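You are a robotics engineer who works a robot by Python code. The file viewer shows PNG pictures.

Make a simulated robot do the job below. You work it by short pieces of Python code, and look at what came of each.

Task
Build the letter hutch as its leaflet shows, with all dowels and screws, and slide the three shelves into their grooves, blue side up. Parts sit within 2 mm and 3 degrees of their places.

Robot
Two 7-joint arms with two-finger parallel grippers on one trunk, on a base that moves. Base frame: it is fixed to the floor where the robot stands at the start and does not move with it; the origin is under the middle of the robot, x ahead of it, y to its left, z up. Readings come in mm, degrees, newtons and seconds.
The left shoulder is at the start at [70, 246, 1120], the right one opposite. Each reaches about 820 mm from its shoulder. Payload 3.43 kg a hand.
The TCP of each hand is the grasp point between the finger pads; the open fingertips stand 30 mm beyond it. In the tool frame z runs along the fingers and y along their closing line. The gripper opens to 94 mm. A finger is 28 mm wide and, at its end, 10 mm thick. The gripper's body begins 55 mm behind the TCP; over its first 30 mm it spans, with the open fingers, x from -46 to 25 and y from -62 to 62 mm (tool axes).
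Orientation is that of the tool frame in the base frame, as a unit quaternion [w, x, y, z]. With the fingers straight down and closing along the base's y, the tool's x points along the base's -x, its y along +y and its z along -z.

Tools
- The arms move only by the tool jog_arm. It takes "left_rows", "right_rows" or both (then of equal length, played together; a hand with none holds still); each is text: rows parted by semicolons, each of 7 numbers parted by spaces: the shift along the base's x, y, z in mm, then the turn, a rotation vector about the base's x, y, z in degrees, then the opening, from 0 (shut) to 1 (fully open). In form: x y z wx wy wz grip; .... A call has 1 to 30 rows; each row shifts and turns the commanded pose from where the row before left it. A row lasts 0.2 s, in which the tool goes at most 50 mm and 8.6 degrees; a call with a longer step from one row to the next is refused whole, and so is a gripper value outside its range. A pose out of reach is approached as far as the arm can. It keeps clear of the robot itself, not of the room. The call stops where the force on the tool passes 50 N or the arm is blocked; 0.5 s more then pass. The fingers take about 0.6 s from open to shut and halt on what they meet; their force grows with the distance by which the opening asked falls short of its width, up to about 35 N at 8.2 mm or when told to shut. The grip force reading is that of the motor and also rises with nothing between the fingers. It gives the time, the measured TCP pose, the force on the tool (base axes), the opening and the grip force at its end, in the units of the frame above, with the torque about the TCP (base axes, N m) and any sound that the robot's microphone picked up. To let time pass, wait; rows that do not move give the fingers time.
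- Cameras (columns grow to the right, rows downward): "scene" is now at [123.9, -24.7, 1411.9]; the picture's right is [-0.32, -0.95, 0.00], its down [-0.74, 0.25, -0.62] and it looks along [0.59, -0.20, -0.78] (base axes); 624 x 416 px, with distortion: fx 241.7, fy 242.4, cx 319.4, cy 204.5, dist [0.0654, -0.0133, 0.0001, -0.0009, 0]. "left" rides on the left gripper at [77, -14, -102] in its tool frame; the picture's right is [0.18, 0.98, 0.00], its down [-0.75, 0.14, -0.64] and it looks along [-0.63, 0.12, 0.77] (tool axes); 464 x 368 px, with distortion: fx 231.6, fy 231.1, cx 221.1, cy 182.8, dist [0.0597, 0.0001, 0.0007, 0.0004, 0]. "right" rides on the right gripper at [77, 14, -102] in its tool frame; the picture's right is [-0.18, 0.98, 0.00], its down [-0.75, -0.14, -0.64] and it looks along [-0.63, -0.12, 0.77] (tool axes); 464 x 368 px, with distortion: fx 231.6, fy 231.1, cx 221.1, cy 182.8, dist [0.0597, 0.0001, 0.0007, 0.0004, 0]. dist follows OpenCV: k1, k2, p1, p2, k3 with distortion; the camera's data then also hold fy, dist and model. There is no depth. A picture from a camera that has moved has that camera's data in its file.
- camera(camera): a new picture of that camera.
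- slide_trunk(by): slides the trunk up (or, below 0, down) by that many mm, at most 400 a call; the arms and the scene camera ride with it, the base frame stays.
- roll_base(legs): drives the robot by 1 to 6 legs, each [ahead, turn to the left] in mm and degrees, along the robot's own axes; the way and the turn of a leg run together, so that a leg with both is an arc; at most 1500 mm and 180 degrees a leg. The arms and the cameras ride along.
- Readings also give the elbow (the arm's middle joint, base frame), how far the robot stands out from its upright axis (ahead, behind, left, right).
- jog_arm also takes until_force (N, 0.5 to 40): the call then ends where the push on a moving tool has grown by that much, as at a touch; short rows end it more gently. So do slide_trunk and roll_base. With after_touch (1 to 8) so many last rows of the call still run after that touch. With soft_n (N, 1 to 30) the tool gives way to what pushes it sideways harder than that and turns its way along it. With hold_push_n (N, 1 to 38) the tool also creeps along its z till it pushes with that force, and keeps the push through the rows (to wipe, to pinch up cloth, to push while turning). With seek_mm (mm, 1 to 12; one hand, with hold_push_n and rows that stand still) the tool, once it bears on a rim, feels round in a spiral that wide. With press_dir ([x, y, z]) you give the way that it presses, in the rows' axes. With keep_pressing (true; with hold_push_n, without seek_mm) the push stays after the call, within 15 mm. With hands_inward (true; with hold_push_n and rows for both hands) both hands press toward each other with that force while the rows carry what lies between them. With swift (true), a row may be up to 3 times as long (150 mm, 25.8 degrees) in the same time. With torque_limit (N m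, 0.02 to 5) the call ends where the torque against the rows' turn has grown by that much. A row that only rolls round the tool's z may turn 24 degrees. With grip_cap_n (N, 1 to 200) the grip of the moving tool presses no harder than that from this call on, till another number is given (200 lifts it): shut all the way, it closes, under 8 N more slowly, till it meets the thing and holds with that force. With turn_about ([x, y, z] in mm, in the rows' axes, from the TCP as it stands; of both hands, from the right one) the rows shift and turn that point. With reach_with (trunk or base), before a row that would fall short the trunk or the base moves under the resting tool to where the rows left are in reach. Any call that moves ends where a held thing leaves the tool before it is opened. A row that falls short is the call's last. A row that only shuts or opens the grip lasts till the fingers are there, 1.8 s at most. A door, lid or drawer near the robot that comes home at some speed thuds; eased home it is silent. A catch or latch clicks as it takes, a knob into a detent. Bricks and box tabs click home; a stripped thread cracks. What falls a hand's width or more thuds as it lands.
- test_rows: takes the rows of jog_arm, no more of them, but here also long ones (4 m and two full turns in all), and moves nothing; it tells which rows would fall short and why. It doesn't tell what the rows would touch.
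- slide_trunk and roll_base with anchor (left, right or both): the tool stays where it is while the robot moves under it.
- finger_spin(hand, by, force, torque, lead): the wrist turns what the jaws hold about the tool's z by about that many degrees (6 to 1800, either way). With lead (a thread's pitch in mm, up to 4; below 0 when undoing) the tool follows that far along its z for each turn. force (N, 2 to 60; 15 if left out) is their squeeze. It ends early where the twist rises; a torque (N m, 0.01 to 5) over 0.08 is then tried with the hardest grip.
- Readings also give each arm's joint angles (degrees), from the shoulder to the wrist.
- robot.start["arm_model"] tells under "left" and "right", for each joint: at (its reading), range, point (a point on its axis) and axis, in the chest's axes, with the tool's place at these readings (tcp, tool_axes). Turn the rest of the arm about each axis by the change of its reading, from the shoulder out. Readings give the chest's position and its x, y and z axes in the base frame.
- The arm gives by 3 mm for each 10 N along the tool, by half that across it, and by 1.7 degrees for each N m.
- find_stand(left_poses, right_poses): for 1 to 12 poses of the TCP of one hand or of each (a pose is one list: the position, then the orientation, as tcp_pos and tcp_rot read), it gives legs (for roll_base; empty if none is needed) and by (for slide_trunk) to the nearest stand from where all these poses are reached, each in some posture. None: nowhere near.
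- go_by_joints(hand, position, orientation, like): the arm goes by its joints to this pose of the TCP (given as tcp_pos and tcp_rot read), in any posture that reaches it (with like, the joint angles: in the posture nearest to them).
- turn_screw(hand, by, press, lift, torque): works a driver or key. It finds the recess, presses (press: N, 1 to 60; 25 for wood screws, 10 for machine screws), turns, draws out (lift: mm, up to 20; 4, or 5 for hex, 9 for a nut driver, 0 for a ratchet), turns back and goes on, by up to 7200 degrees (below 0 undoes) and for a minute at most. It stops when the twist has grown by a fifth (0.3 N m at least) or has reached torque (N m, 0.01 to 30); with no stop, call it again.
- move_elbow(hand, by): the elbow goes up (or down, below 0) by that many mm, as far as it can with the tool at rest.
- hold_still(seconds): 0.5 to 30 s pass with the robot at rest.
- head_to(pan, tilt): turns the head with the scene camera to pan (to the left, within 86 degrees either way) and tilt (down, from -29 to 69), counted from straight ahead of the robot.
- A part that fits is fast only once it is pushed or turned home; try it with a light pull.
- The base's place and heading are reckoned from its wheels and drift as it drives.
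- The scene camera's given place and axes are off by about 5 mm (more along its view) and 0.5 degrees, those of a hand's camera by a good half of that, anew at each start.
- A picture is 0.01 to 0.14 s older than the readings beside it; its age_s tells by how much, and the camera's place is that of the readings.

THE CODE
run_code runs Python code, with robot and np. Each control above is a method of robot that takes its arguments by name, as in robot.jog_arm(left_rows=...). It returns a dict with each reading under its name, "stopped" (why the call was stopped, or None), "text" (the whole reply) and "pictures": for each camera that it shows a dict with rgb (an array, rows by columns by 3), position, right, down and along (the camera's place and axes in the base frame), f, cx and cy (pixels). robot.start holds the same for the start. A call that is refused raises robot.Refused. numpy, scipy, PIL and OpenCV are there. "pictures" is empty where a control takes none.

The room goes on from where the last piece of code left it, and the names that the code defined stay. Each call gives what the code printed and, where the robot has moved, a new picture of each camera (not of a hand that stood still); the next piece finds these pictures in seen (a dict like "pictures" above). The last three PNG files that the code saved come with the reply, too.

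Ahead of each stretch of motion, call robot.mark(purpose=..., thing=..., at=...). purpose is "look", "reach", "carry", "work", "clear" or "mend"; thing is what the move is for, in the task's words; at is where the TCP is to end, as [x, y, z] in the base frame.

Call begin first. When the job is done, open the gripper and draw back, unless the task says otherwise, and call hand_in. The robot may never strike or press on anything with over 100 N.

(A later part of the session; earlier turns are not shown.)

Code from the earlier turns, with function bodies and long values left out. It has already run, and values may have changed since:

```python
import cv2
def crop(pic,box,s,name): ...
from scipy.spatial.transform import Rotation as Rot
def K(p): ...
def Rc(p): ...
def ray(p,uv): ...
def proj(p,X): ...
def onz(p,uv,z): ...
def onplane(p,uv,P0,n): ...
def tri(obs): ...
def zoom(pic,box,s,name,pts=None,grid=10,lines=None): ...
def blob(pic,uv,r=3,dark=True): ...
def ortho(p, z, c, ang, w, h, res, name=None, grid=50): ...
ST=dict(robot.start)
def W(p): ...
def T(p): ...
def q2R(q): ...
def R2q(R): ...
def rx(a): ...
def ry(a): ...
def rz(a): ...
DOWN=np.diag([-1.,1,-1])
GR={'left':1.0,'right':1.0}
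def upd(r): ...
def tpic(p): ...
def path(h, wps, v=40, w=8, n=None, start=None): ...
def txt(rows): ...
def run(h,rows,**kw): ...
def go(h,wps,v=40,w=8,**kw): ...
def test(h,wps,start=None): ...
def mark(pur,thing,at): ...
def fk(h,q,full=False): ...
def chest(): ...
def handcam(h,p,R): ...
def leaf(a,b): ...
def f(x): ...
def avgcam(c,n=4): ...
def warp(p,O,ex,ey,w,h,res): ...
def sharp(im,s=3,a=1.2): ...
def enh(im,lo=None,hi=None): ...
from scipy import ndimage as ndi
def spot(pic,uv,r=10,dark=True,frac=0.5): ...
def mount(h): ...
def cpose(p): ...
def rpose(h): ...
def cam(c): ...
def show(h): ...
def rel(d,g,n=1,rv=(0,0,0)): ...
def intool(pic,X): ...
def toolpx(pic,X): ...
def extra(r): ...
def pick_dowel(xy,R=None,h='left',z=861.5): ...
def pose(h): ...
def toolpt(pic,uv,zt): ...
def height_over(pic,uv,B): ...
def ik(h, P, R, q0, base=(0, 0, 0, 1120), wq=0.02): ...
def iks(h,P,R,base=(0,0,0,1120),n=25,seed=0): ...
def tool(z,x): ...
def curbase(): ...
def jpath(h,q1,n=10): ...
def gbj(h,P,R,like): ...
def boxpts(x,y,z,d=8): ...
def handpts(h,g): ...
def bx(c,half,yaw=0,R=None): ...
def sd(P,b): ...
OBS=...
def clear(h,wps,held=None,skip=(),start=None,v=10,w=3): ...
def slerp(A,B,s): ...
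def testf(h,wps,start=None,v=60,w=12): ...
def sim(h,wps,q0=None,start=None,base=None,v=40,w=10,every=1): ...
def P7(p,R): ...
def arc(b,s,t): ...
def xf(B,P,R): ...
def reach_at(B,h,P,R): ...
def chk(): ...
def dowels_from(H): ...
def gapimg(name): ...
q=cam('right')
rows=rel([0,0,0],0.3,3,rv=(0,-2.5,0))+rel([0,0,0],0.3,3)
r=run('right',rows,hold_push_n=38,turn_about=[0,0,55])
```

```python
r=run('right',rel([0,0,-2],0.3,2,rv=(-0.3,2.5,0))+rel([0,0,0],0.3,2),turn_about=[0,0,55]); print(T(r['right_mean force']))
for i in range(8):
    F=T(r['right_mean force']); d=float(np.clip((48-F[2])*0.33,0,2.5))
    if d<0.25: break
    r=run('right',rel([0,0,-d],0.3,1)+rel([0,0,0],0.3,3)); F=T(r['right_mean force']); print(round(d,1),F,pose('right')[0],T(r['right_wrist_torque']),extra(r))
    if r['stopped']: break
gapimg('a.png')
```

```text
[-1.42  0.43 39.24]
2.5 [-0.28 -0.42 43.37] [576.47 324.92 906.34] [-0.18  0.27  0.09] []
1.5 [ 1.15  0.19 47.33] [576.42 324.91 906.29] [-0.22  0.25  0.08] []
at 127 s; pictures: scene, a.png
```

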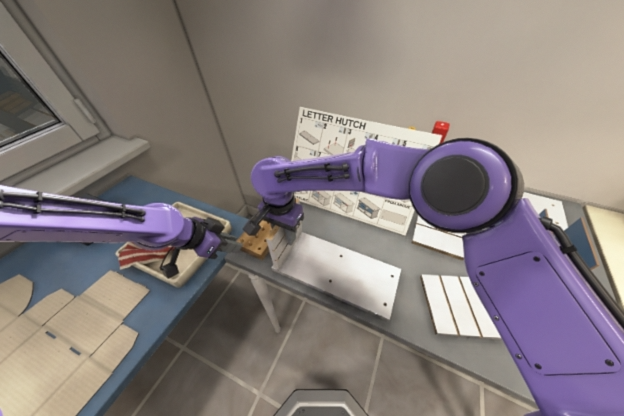

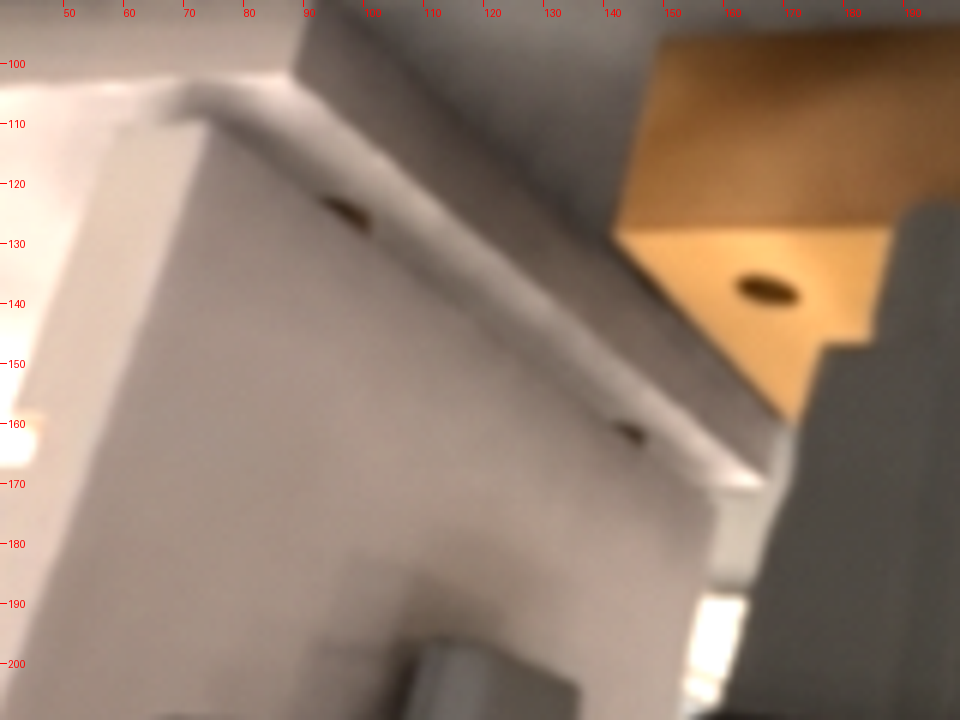

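```python
g=0.3
rows=rel([0,-2,2],g)+rel([0,0,0],g)
for k in range(3): rows+=rel([0,4,0],g)+rel([0,0,0],g)+rel([0,-4,0],g)+rel([0,0,0],g)
rows+=rel([0,2,0],g)+rel([0,0,0],g,3)
r=run('right',rows); print(T(r['right_mean force']),extra(r)); show('right'); gapimg('a.png')
```

```text
[-0.34  2.15 45.05] []
right pos [576.48 324.7  906.26] read [576.98 324.63 906.9 ] z [0.0, 0.007, -1.0] y [0.002, 1.0, 0.007] F [-0.2   1.64 44.5 ] Tq [-0.21  0.24  0.12] open 27.9 0.2 
   j [119.0, -15.0, 45.6, 68.9, -17.9, -71.4, 101.4] elb [ 520.7    29.25 1236.7 ] stop None
at 131 s; pictures: scene, a.png
```

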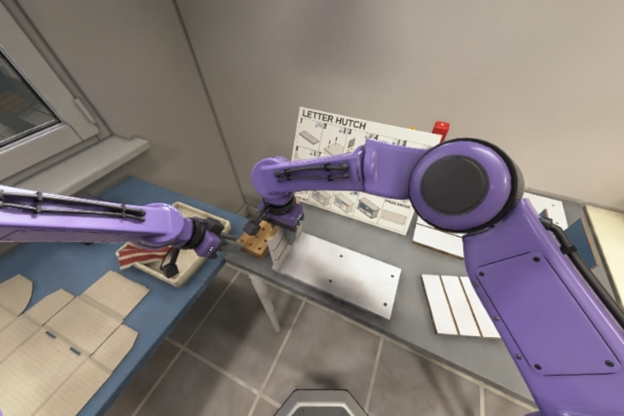

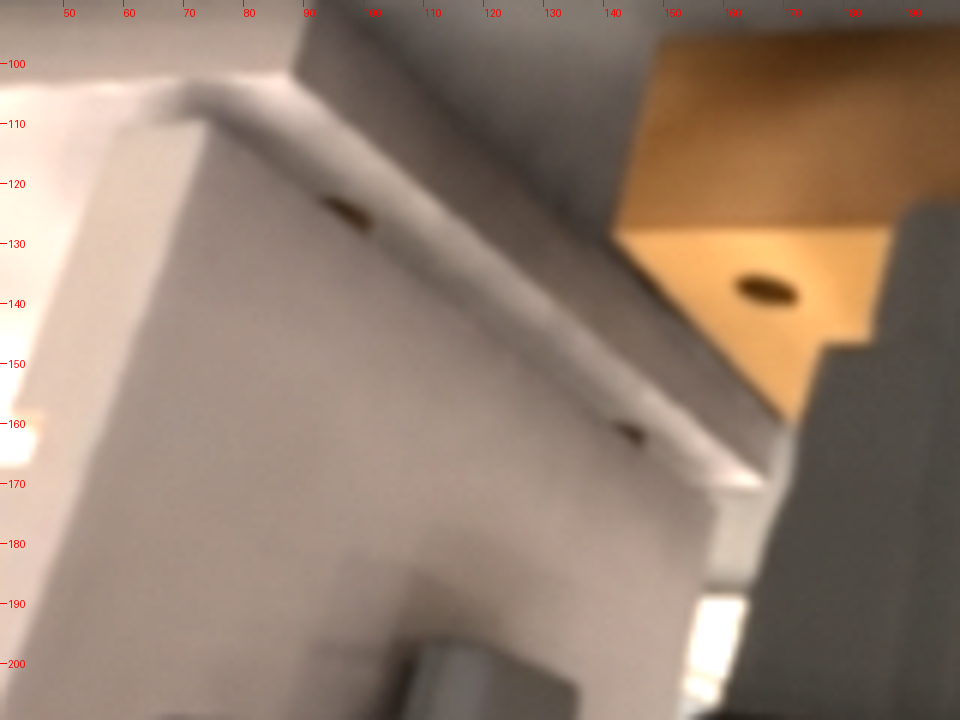

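```python
def edgepts(pic,a,b,w=3,n=20,sign=0,ch=None):
    g=(cv2.cvtColor(pic['rgb'],cv2.COLOR_RGB2GRAY) if ch is None else pic['rgb'][...,ch]).astype(float)
    a,b=np.array(a,float),np.array(b,float); t=(b-a)/np.linalg.norm(b-a); nn=np.array([-t[1],t[0]]); s=np.arange(-w,w+.01,.1); out=[]
    for f in np.linspace(0,1,n):
        c=a+(b-a)*f
        pr=np.mean([ndi.map_coordinates(g,[(c[1]+t[1]*k)+nn[1]*s,(c[0]+t[0]*k)+nn[0]*s],order=3,mode='nearest',prefilter=True) for k in (-1,0,1)],0)
        d=ndi.gaussian_filter1d(pr,5,order=1); d=np.abs(d) if sign==0 else d*sign
        i=d.argmax()
        if 2<i<len(s)-3: out.append(c+nn*s[i])
    return np.array(out)
def edgeplane(pic,a,b,**k):
    P=edgepts(pic,a,b,**k); D=ray(pic,P)
    for _ in range(3):
        n=np.linalg.svd(D)[2][-1]; e=np.abs(D@n); m=e<max(2.0*np.median(e),0.1/230); D=D[m]; P=P[m]
    return n,P
L16=avgcam('left',6); R13=avgcam('right',6)
n,P=edgeplane(L16,(72,118),(46,195)); print('front-left edge: angle to vertical',np.degrees(np.arcsin(n[2])),n,len(P))
n,P=edgeplane(L16,(157,180),(153.5,205)); print('rear-left edge',np.degrees(np.arcsin(n[2])),n,len(P))
n,P=edgeplane(L16,(92,105),(160,164)); print('board left',onz(L16,P[[0,-1]],814.5))
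n,P=edgeplane(L16,(5,105),(55,103.5)); print('board front',onz(L16,P[[0,-1]],814.5))
zoom(enh(L16['rgb'],10,170),(0,80,200,310),5,'a.png')
zoom(R13,(120,0,260,230),6,'b.png')
```

```text
front-left edge: angle to vertical 0.14952549269648951 [0.78 0.63 0.  ] 16
rear-left edge -0.590277657776493 [-0.51 -0.86 -0.01] 15
board left [[520.19 338.61 814.5 ]
 [636.12 339.72 814.5 ]]
board front [[516.36 257.56 814.5 ]
 [515.62 308.35 814.5 ]]
at 131 s; pictures: a.png, b.png
```

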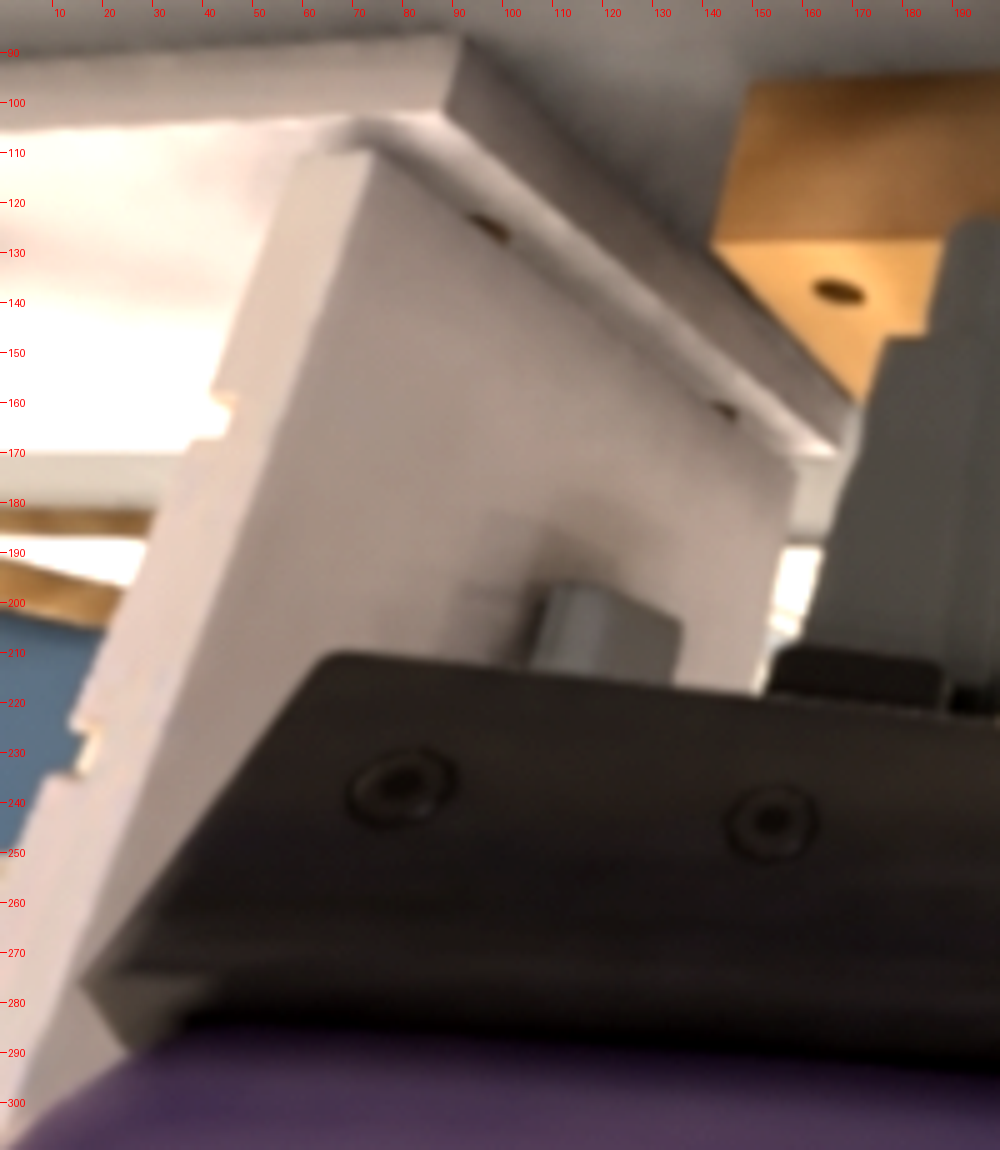

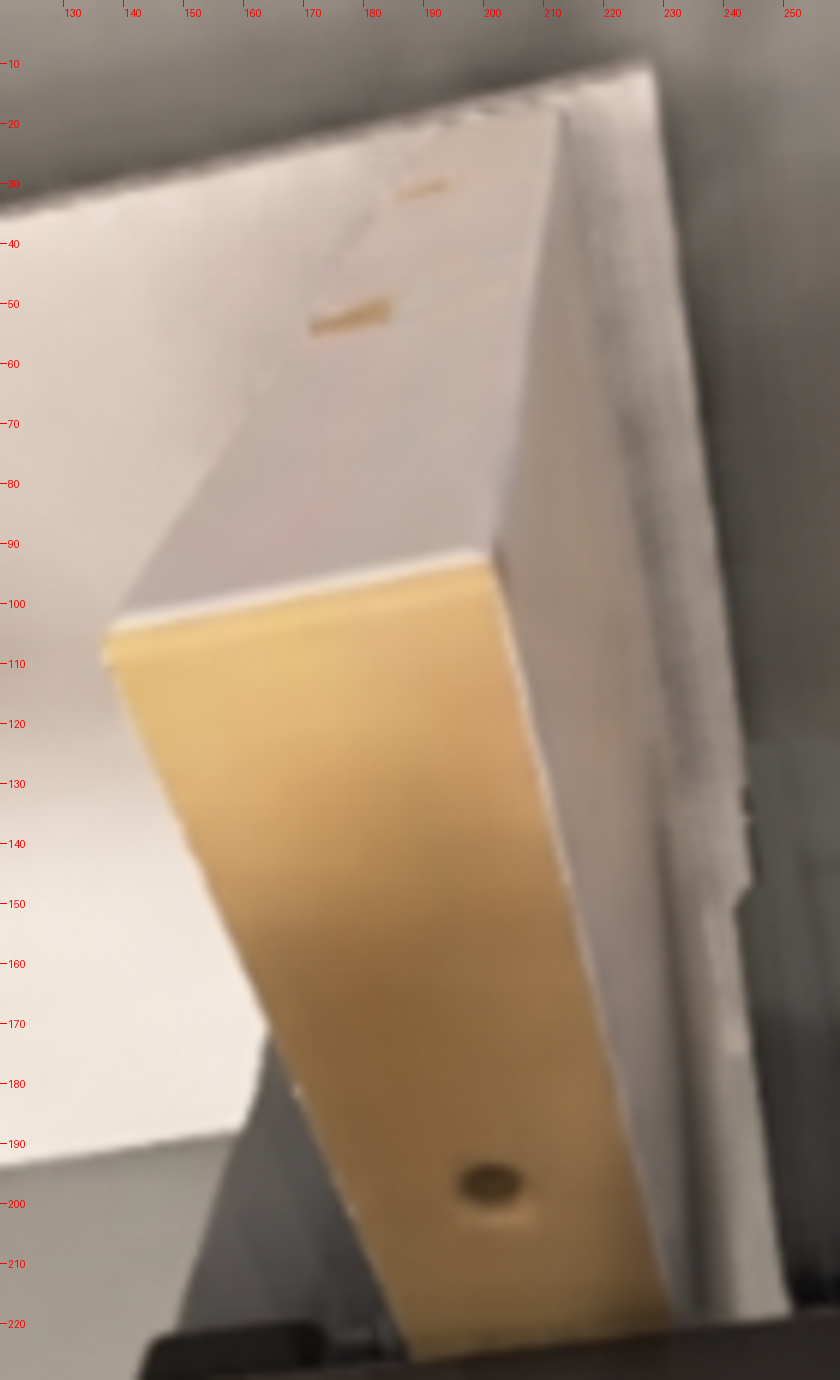

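```python
from scipy.spatial import cKDTree
def hands_gap(pl,Rl,gl,pr,Rr,gr):
    A=np.array(pl)+handpts('left',gl)@Rl.T; B=np.array(pr)+handpts('right',gr)@Rr.T
    return cKDTree(A).query(B)[0].min()
OBS['sideL']=bx([585,322,890.5],[69,7,70.5])
for tilt,yaw in ((50,0),(55,0),(50,-15),(55,-15),(60,-15)):
    Rl=rz(yaw)@rx(-tilt)@DOWN
    c=np.array([0,11,28.]); c[1]*=-np.sign(Rl[2,1])
    pl=np.array([640,321.5,961])-Rl@c
    print(tilt,yaw,Rl[:,2],pl,hands_gap(pl,Rl,0.05,[562,324,906],DOWN,.3), ik('left',pl,Rl,np.array(ST['left_joint angles']),curbase()))
```

```text
50 0 [ 0.   -0.77 -0.64] [640.   335.88 987.42] 2.5230422452809766 (array([117.86,  19.33,  35.31,  67.91,  34.02, -87.92,   6.59]), np.float64(0.049718483813388295), array([ 327.29,  463.97, 1230.68]))
55 0 [ 0.   -0.82 -0.57] [640.   338.13 986.07] 3.0157858609846735 (array([114.68,  21.01,  37.52,  65.95,  36.78, -90.85,   6.38]), np.float64(0.05311015820676001), array([ 327.47,  471.99, 1215.93]))
50 -15 [-0.2  -0.74 -0.64] [643.72 335.39 987.42] 5.152196181749348 (array([ 110.3 ,   12.13,   38.01,   51.39,   40.22, -110.47,    9.53]), np.float64(0.08285243602699732), array([ 359.96,  438.44, 1199.37]))
55 -15 [-0.21 -0.79 -0.57] [644.3  337.56 986.07] 9.62997080656034 (array([ 106.38,   12.65,   40.84,   47.25,   44.09, -115.9 ,   12.37]), np.float64(0.0976649434141966), array([ 363.24,  441.53, 1181.06]))
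60 -15 [-0.22 -0.84 -0.5 ] [644.85 339.61 984.53] 13.418934000263398 (array([ 102.23,   12.8 ,   44.12,   42.72,   48.21, -121.75,   16.  ]), np.float64(0.1188977184560765), array([ 366.6 ,  442.52, 1161.72]))
at 131 s; pictures: none, as the robot has not moved
```

```python
def tipcontact(Rl,g=0.05):
    P=handpts('left',g); P=P[P[:,2]>13]; Z=(P@Rl.T); m=Z[:,2]<Z[:,2].min()+1.0
    return Z[m].mean(0)
for zr,gr in ((906,.3),(945,.2)):
  for roll in (0,-90,90):
    for tilt,yaw in ((40,0),(50,0),(60,0),(70,0),(50,-12)):
        Rl=rz(yaw)@rx(-tilt)@DOWN@rz(roll); pl=np.array([640,321.5,961])-tipcontact(Rl)
        q,e,el=ik('left',pl,Rl,np.array(ST['left_joint angles']),curbase())
        print(zr,roll,tilt,yaw,'x',Rl[:,0],pl.round(0),round(hands_gap(pl,Rl,0.05,[565,324,zr],DOWN,gr),0),q.round(0),round(e))
```

```text
906 0 40 0 x [-1.  0.  0.] [640. 331. 992.] 0.0 [124.  15.  31.  71.  29. -83.   8.] 0
906 0 50 0 x [-1.  0.  0.] [640. 337. 990.] 1.0 [118.  19.  35.  68.  34. -88.   7.] 0
906 0 60 0 x [-1.  0.  0.] [640. 341. 987.] 2.0 [112.  22.  40.  64.  40. -94.   7.] 0
906 0 70 0 x [-1.  0.  0.] [640. 328. 985.] 2.0 [106.  24.  45.  62.  45. -97.   6.] 0
906 0 50 -12 x [-0.98  0.21  0.  ] [643. 336. 990.] 5.0 [ 112.   14.   38.   55.   39. -106.    9.] 0
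906 -90 40 0 x [-0.   -0.77  0.64] [640. 330. 993.] 2.0 [127.  10.  23.  72.  40. -84.  93.] 0
906 -90 50 0 x [-0.   -0.64  0.77] [640. 335. 991.] 4.0 [121.  15.  27.  68.  43. -89.  93.] 0
906 -90 60 0 x [-0.   -0.5   0.87] [640. 340. 988.] 2.0 [114.  19.  33.  64.  48. -95.  94.] 0
906 -90 70 0 x [-0.   -0.34  0.94] [640. 345. 984.] 5.0 [ 107.   22.   39.   59.   52. -102.   96.] 0
906 -90 50 -12 x [-0.13 -0.63  0.77] [643. 335. 991.] 2.0 [ 115.   11.   30.   55.   46. -107.   96.] 0
906 90 40 0 x [-0.    0.77 -0.64] [640. 330. 993.] 2.0 [119.  21.  42.  72.  17. -83. -75.] 0
906 90 50 0 x [-0.    0.64 -0.77] [640. 335. 991.] 1.0 [114.  24.  46.  68.  23. -88. -77.] 0
906 90 60 0 x [-0.    0.5  -0.87] [640. 340. 988.] 3.0 [108.  26.  49.  64.  30. -93. -79.] 0
906 90 70 0 x [-0.    0.34 -0.94] [640. 345. 984.] 5.0 [ 101.   27.   53.   59.   38. -100.  -79.] 0
906 90 50 -12 x [ 0.13  0.63 -0.77] [643. 335. 991.] 2.0 [ 109.   17.   47.   55.   30. -106.  -77.] 0
945 0 40 0 x [-1.  0.  0.] [640. 331. 992.] 1.0 [124.  15.  31.  71.  29. -83.   8.] 0
945 0 50 0 x [-1.  0.  0.] [640. 337. 990.] 2.0 [118.  19.  35.  68.  34. -88.   7.] 0
945 0 60 0 x [-1.  0.  0.] [640. 341. 987.] 2.0 [112.  22.  40.  64.  40. -94.   7.] 0
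945 0 70 0 x [-1.  0.  0.] [640. 328. 985.] 2.0 [106.  24.  45.  62.  45. -97.   6.] 0
945 0 50 -12 x [-0.98  0.21  0.  ] [643. 336. 990.] 3.0 [ 112.   14.   38.   55.   39. -106.    9.] 0
945 -90 40 0 x [-0.   -0.77  0.64] [640. 330. 993.] 1.0 [127.  10.  23.  72.  40. -84.  93.] 0
945 -90 50 0 x [-0.   -0.64  0.77] [640. 335. 991.] 2.0 [121.  15.  27.  68.  43. -89.  93.] 0
945 -90 60 0 x [-0.   -0.5   0.87] [640. 340. 988.] 2.0 [114.  19.  33.  64.  48. -95.  94.] 0
945 -90 70 0 x [-0.   -0.34  0.94] [640. 345. 984.] 4.0 [ 107.   22.   39.   59.   52. -102.   96.] 0
945 -90 50 -12 x [-0.13 -0.63  0.77] [643. 335. 991.] 1.0 [ 115.   11.   30.   55.   46. -107.   96.] 0
945 90 40 0 x [-0.    0.77 -0.64] [640. 330. 993.] 2.0 [119.  21.  42.  72.  17. -83. -75.] 0
945 90 50 0 x [-0.    0.64 -0.77] [640. 335. 991.] 2.0 [114.  24.  46.  68.  23. -88. -77.] 0
945 90 60 0 x [-0.    0.5  -0.87] [640. 340. 988.] 2.0 [108.  26.  49.  64.  30. -93. -79.] 0
945 90 70 0 x [-0.    0.34 -0.94] [640. 345. 984.] 2.0 [ 101.   27.   53.   59.   38. -100.  -79.] 0
945 90 50 -12 x [ 0.13  0.63 -0.77] [643. 335. 991.] 1.0 [ 109.   17.   47.   55.   30. -106.  -77.] 0
at 131 s; pictures: none, as the robot has not moved
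```

```python
def vpose(h,C,t=48,yaw=0):
    s=1 if h=='right' else -1
    R=rz(yaw)@rx(s*t)@DOWN; c=np.array([0,9,26.]); c[1]*=-np.sign(R[2,1])
    return np.array(C,float)-R@c+[0,0,4],R
def both(wl,wr,v=40,w=8):
    # same number of waypoints; each segment takes the same time for both hands
    sl,sr=pose('left'),pose('right'); L=[];Rr=[]; gl,gr=GR['left'],GR['right']; g0=dict(GR)
    for a,b in zip(wl,wr):
        n=max(len(path('left',[a],v,w,start=sl)),len(path('right',[b],v,w,start=sr)))
        L+=path('left',[a],v,w,n=n,start=sl); Rr+=path('right',[b],v,w,n=n,start=sr)
        sl=(np.array(a[0],float),a[1]); sr=(np.array(b[0],float),b[1])
    return L,Rr
def run2(L,Rr,**kw):
    for i in range(0,len(L),30):
        r=upd(robot.jog_arm(left_rows=txt(L[i:i+30]),right_rows=txt(Rr[i:i+30]),**kw)); GR['left']=L[i:i+30][-1][6]; GR['right']=Rr[i:i+30][-1][6]
        if r['stopped']: print('STOP',r['stopped']); break
    return r
def test2(L,Rr): return robot.test_rows(left_rows=txt(L),right_rows=txt(Rr))['text']
pl,Rl=vpose('left',[615,322,961]); pr,Rr_=vpose('right',[555,323,961])
print(pl,pr,hands_gap(pl,Rl,.05,pr,Rr_,.05))
p,R=pose('right'); l,Rl0=pose('left')
wl=[(l+[10,0,20],Rl0,0),(l+[40,-5,70],slerp(Rl0,Rl,.4),0),(pl+[-15,60,25],slerp(Rl0,Rl,.85),0),(pl+[0,0,12],Rl,0)]
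wr=[(p+[0,0,20],DOWN,.3),(p+[0,0,115],DOWN,.3),(pr+[0,-10,25],slerp(DOWN,Rr_,.85),0),(pr+[0,0,12],Rr_,0)]
clear('left',wl); clear('right',wr[1:],start=(p+[0,0,100],DOWN))
L,Rw=both(wl,wr); print(len(L),test2(L,Rw))
a,Ra=l,Rl0;b,Rb=p,R
for x,y in zip(L,Rw):
    a=a+T(x[:3]);Ra=Rot.from_rotvec(T(x[3:6]),degrees=True).as_matrix()@Ra;b=b+T(y[:3]);Rb=Rot.from_rotvec(T(y[3:6]),degrees=True).as_matrix()@Rb
    print(round(hands_gap(a,Ra,.05,b,Rb,.2)),end=' ')
```

```text
[615.   335.3  989.09] [555.   309.7  989.09] 24.570674153934597
   clear ('hand', 'block') (np.float64(17.3), [508.0, 456.0, 885.0])
   clear ('hand', 'sideL') (np.float64(12.6), [615.0, 335.0, 1001.0])
   clear ('hand', 'sideL') (np.float64(12.6), [555.0, 310.0, 1001.0])
12 every row is in reach
41 39 36 40 45 48 52 51 43 37 25 25
at 131 s; pictures: scene
```

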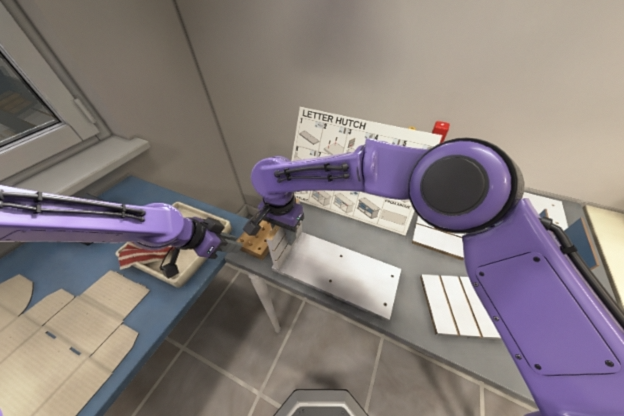

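```python
mark('reach','left side panel',pr)
wr[0]=(p+[0,0,30],DOWN,.3); wr[1]=(p+[0,0,128],DOWN,.3)
run2(*both(wl[:2],wr[:2])); show('right')
run2(*both(wl[2:],wr[2:])); show('left'); show('right')
L17=avgcam('left'); R14=avgcam('right')
zoom(L17,(120,40,340,220),5,'a.png'); zoom(R14,(120,40,340,220),5,'b.png')
```

```text
right pos [ 578.59  324.98 1013.5 ] read [ 578.9   324.94 1013.7 ] z [-0.006, -0.012, -1.0] y [0.001, 1.0, -0.012] F [-0.22 -0.83 -0.6 ] Tq [ 0.    0.   -0.04] open 27.9 0.0 
   j [129.2, -12.5, 51.0, 66.6, -7.2, -87.1, 104.8] elb [ 501.13    8.24 1277.  ] stop None
left pos [ 615.74  334.7  1003.53] read [ 615.29  335.06 1003.2 ] z [-0.002, -0.741, -0.671] y [0.005, 0.671, -0.741] F [0.34 0.24 0.  ] Tq [ 0.02 -0.02  0.  ] open 0.0 25.1 
   j [127.0, 20.0, 29.5, 78.1, 35.6, -84.2, 3.6] elb [ 309.94  462.49 1266.2 ] stop None
right pos [ 554.17  309.45 1001.52] read [ 554.55  310.24 1002.2 ] z [0.007, 0.741, -0.671] y [-0.002, 0.671, 0.741] F [ 0.93 -0.18 -0.4 ] Tq [ 0.04 -0.03  0.  ] open 0.0 26.8 
   j [139.0, 10.0, 44.6, 112.5, -44.9, -3.4, 90.7] elb [ 529.15 -104.94 1324.3 ] stop None
at 136 s; pictures: scene, right, left, a.png, b.png
```

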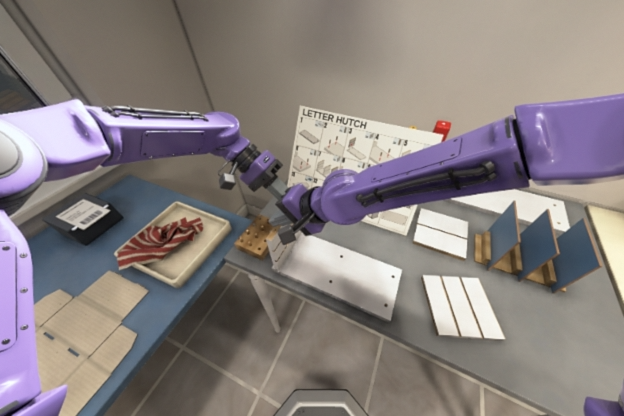

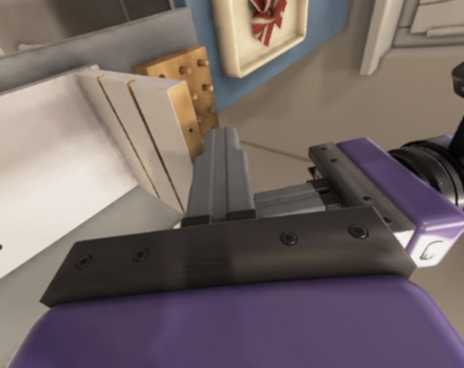

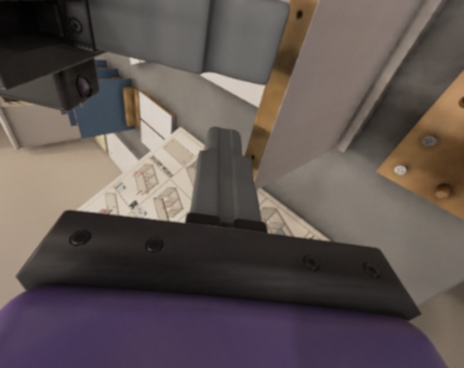

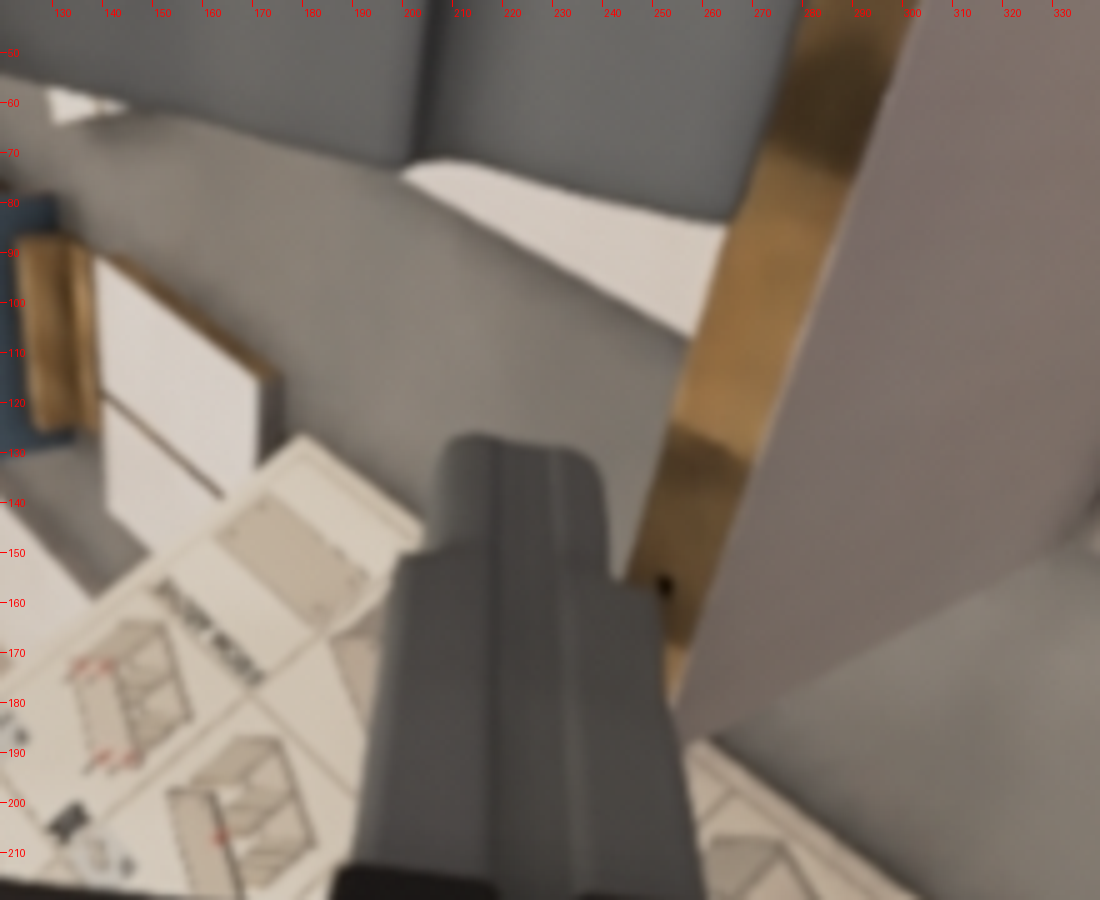

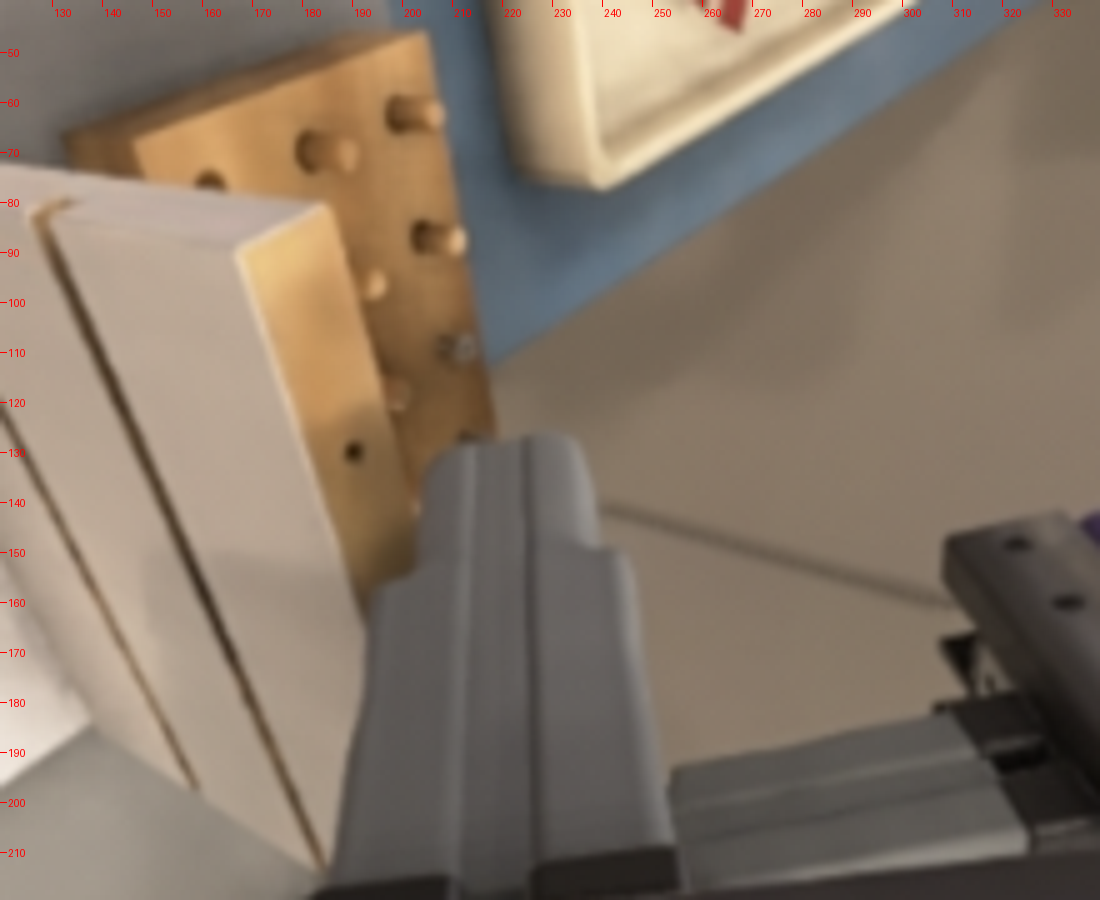

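```python
a=spot(L17,(299.5,14),6); b=spot(L17,(252.5,156.6),3); c=spot(R14,(190.3,130),4)
print(tri([(L17,a),(R14,c)]))
for z in (958,961,964): print(z,onz(L17,[a,b],z).round(1).tolist(),onz(R14,c,z))
for h,q in (('left',L17),('right',R14)):
    p,R=q['tcp']; cc=np.array([0,7,26.]); cc[1]*=-np.sign(R[2,1]); print(h,p+R@cc)
print(toolpt(L17,[(207.5,133),(240.5,137)],26),toolpt(R14,[(204.5,138),(236.7,132)],26))
```

```text
(array([543.83, 324.03, 961.71]), [array([ 0.07, -0.08]), array([0.01, 0.06])])
958 [[544.0, 321.7, 958.0], [627.9, 321.7, 958.0]] [545.93 326.59 958.  ]
961 [[543.9, 323.6, 961.0], [625.7, 323.6, 961.0]] [544.2  324.52 961.  ]
964 [[543.8, 325.5, 964.0], [623.6, 325.5, 964.0]] [542.47 322.46 964.  ]
left [616.17 319.77 981.22]
right [553.99 323.23 978.2 ]
[[  8.95 -10.08  26.  ]
 [ 10.    10.34  26.  ]] [[ 9.01 -8.81 26.  ]
 [ 9.38 11.36 26.  ]]
at 136 s; pictures: none, as the robot has not moved
```

```python
mark('work','left side panel',[555,310,984])
run2(rel([-1,4,-12],0,1),rel([0,0,-10.5],0,1))
r=run2(rel([0,0,0],0,12),rel([0,0,0],0,12),hold_push_n=37,press_dir=[0,0,-1]); print(extra(r),r['t'],T(r['left_mean force']),T(r['right_mean force'])); show('left'); show('right')
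L18=avgcam('left'); R15=avgcam('right')
zoom(enh(L18['rgb'],10,170),(300,0,464,170),6,'a.png'); zoom(R15,(30,40,230,220),6,'b.png')
```

```text
[] 139.4 [ 2.62  3.64 27.39] [ 3.42 -0.23 26.45]
left pos [614.02 337.39 984.49] read [614.49 337.43 985.2 ] z [0.007, -0.751, -0.66] y [0.012, 0.66, -0.751] F [ 5.44  5.09 34.7 ] Tq [-0.47  0.2  -0.14] open 0.0 25.3 
   j [123.8, 20.6, 29.4, 76.9, 35.4, -83.3, 0.7] elb [ 314.58  467.16 1253.7 ] stop None
right pos [553.3  306.83 983.59] read [553.96 306.48 983.7 ] z [0.013, 0.771, -0.636] y [-0.003, 0.636, 0.771] F [ 3.81 -0.15 35.7 ] Tq [ 0.61  0.09 -0.13] open 0.0 26.3 
   j [137.6, 7.5, 41.4, 112.9, -46.4, 4.7, 87.7] elb [ 529.66  -90.07 1321.2 ] stop None
at 139 s; pictures: scene, right, left, a.png, b.png
```

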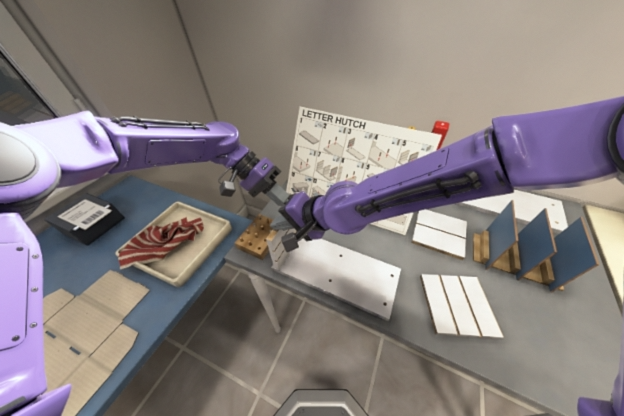

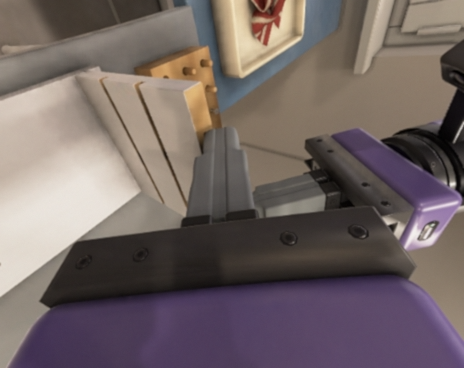

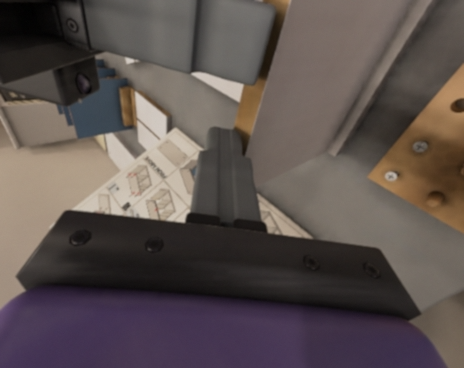

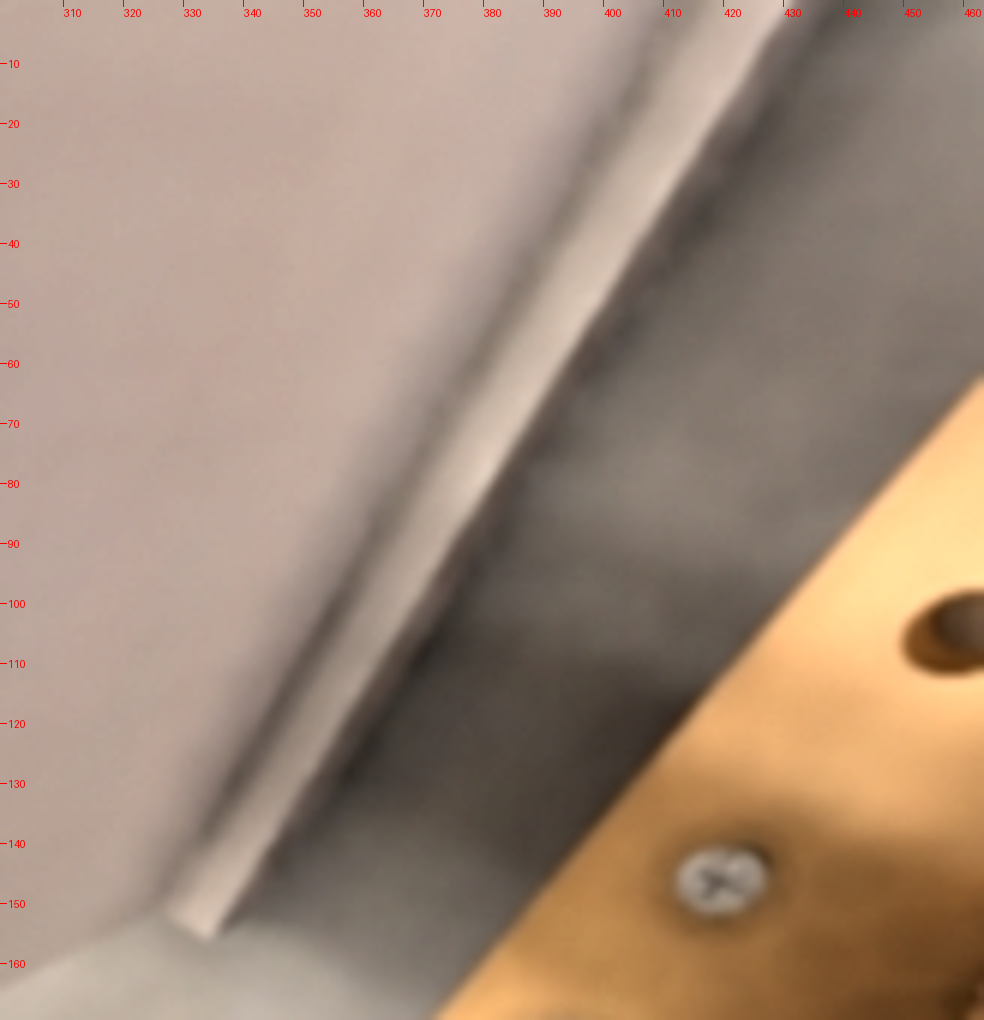

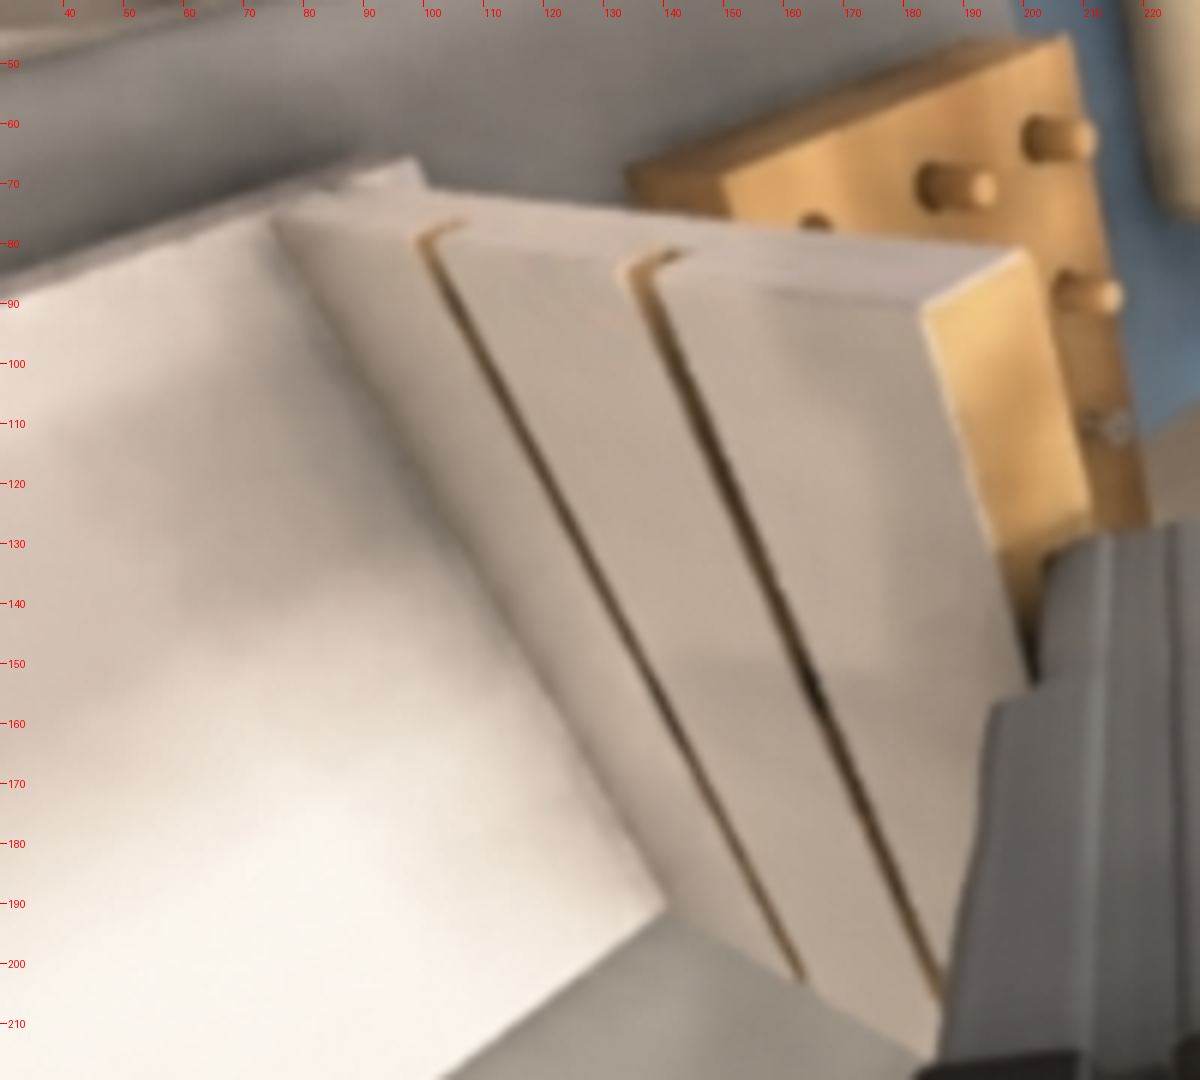

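```python
zoom(R14,(50,50,210,110),8,'a.png'); zoom(R15,(50,50,210,110),8,'b.png')
C=onz(R15,(98.5,65.5),812.5); print(C,height_over(R15,(200,80.5),C+[1,-10.7,0]),height_over(R15,(182.8,90.3),C+[1,-24.9,0]),height_over(R15,(74,75.5),C+[1,-24.9,0]))
C=onz(R14,(95.5,65.5),812.5); print(C,height_over(R14,(184.5,80),C+[1,-10.7,0]),height_over(R14,(166.3,89.5),C+[1,-24.9,0]))
```

```text
[514.22 344.52 812.5 ] [514.51 334.11 954.47] [514.56 319.94 954.67] [514.84 319.81 814.19]
[516.17 341.31 812.5 ] [515.04 331.55 959.96] [515.3 317.4 960. ]
at 139 s; pictures: a.png, b.png
```

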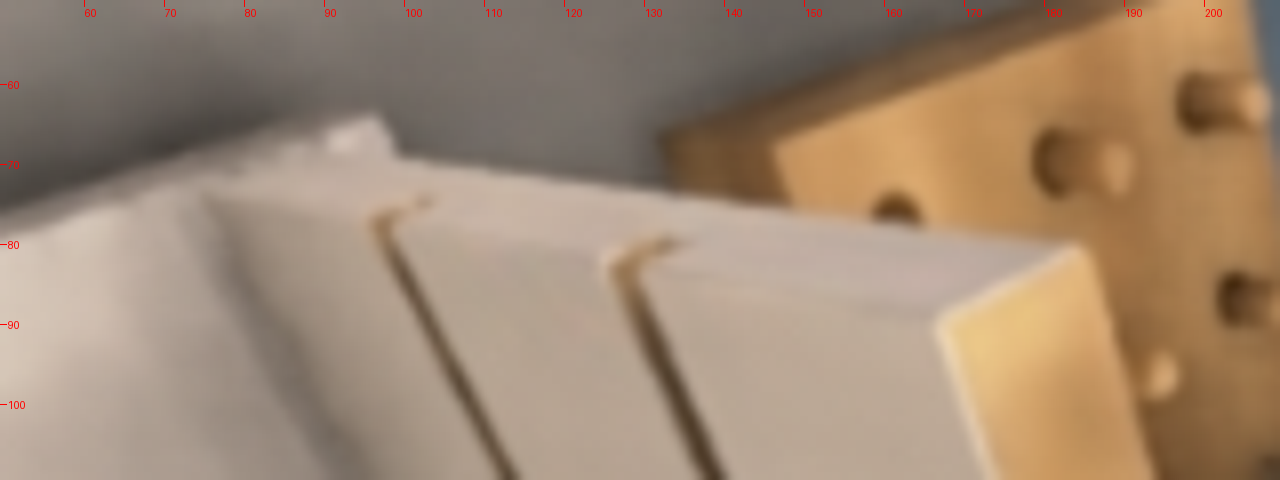

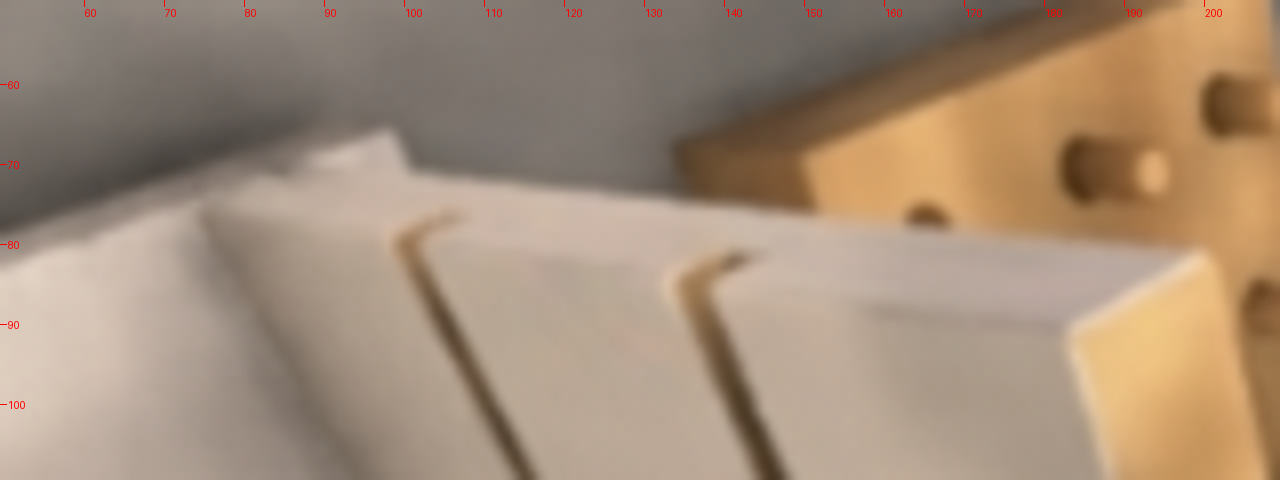

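```python
r=run2(rel([0.5,0,-2.5],0,2)+rel([0,0,0],0,5),rel([0.3,0,-2.2],0,2)+rel([0,0,0],0,5)); print(extra(r),r['t'],T(r['left_mean force']),T(r['right_mean force'])); show('left'); show('right')
R16=avgcam('right'); L19=avgcam('left')
zoom(R16,(50,50,210,110),8,'b.png')
def shift(A,B,box):
    x0,y0,x1,y1=box; f=lambda p:cv2.cvtColor(p['rgb'],cv2.COLOR_RGB2GRAY).astype('f4')
    a=f(A)[y0:y1,x0:x1]; M=np.array([[1,0,x0],[0,1,y0]],'f4')
    cc,M=cv2.findTransformECC(a,f(B),M,cv2.MOTION_TRANSLATION,(3,100,1e-6),None,1); return (M[:,2]-[x0,y0]).round(2),round(cc,3)
for nm,b in (('groove1',(97,73,112,90)),('groove2',(130,78,148,95)),('top',(178,76,205,98)),('boardcorner',(90,60,106,71)),('blockcorner',(130,62,156,73)),('rear corner',(130,182,150,200))): print(nm,shift(R15,R16,b))
```

```text
[] 140.8 [ 2.34  3.46 38.24] [ 4.03  0.44 36.57]
left pos [613.68 338.16 982.81] read [613.87 338.47 982.8 ] z [0.006, -0.753, -0.658] y [0.012, 0.658, -0.753] F [ 1.47  3.99 38.  ] Tq [-0.49  0.25 -0.1 ] open 0.0 25.1 
   j [123.4, 20.6, 29.5, 76.5, 35.5, -83.4, 0.7] elb [ 315.92  468.96 1250.9 ] stop None
right pos [554.   306.81 982.67] read [553.93 305.72 983.3 ] z [0.013, 0.773, -0.634] y [-0.005, 0.634, 0.773] F [ 4.04  0.37 36.4 ] Tq [ 0.68  0.08 -0.09] open 0.0 26.7 
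   j [137.3, 7.6, 41.2, 112.8, -46.6, 5.1, 87.5] elb [ 531.47  -90.34 1316.2 ] stop None
groove1 (array([-0.2 ,  0.26]), 0.985)
groove2 (array([-0.15,  0.02]), 0.996)
top (array([-0.01, -0.01]), 0.999)
boardcorner (array([-0.05,  0.03]), 0.999)
blockcorner (array([-0.02, -0.02]), 0.998)
rear corner (array([-0.09,  0.58]), 0.995)
at 141 s; pictures: scene, b.png
```

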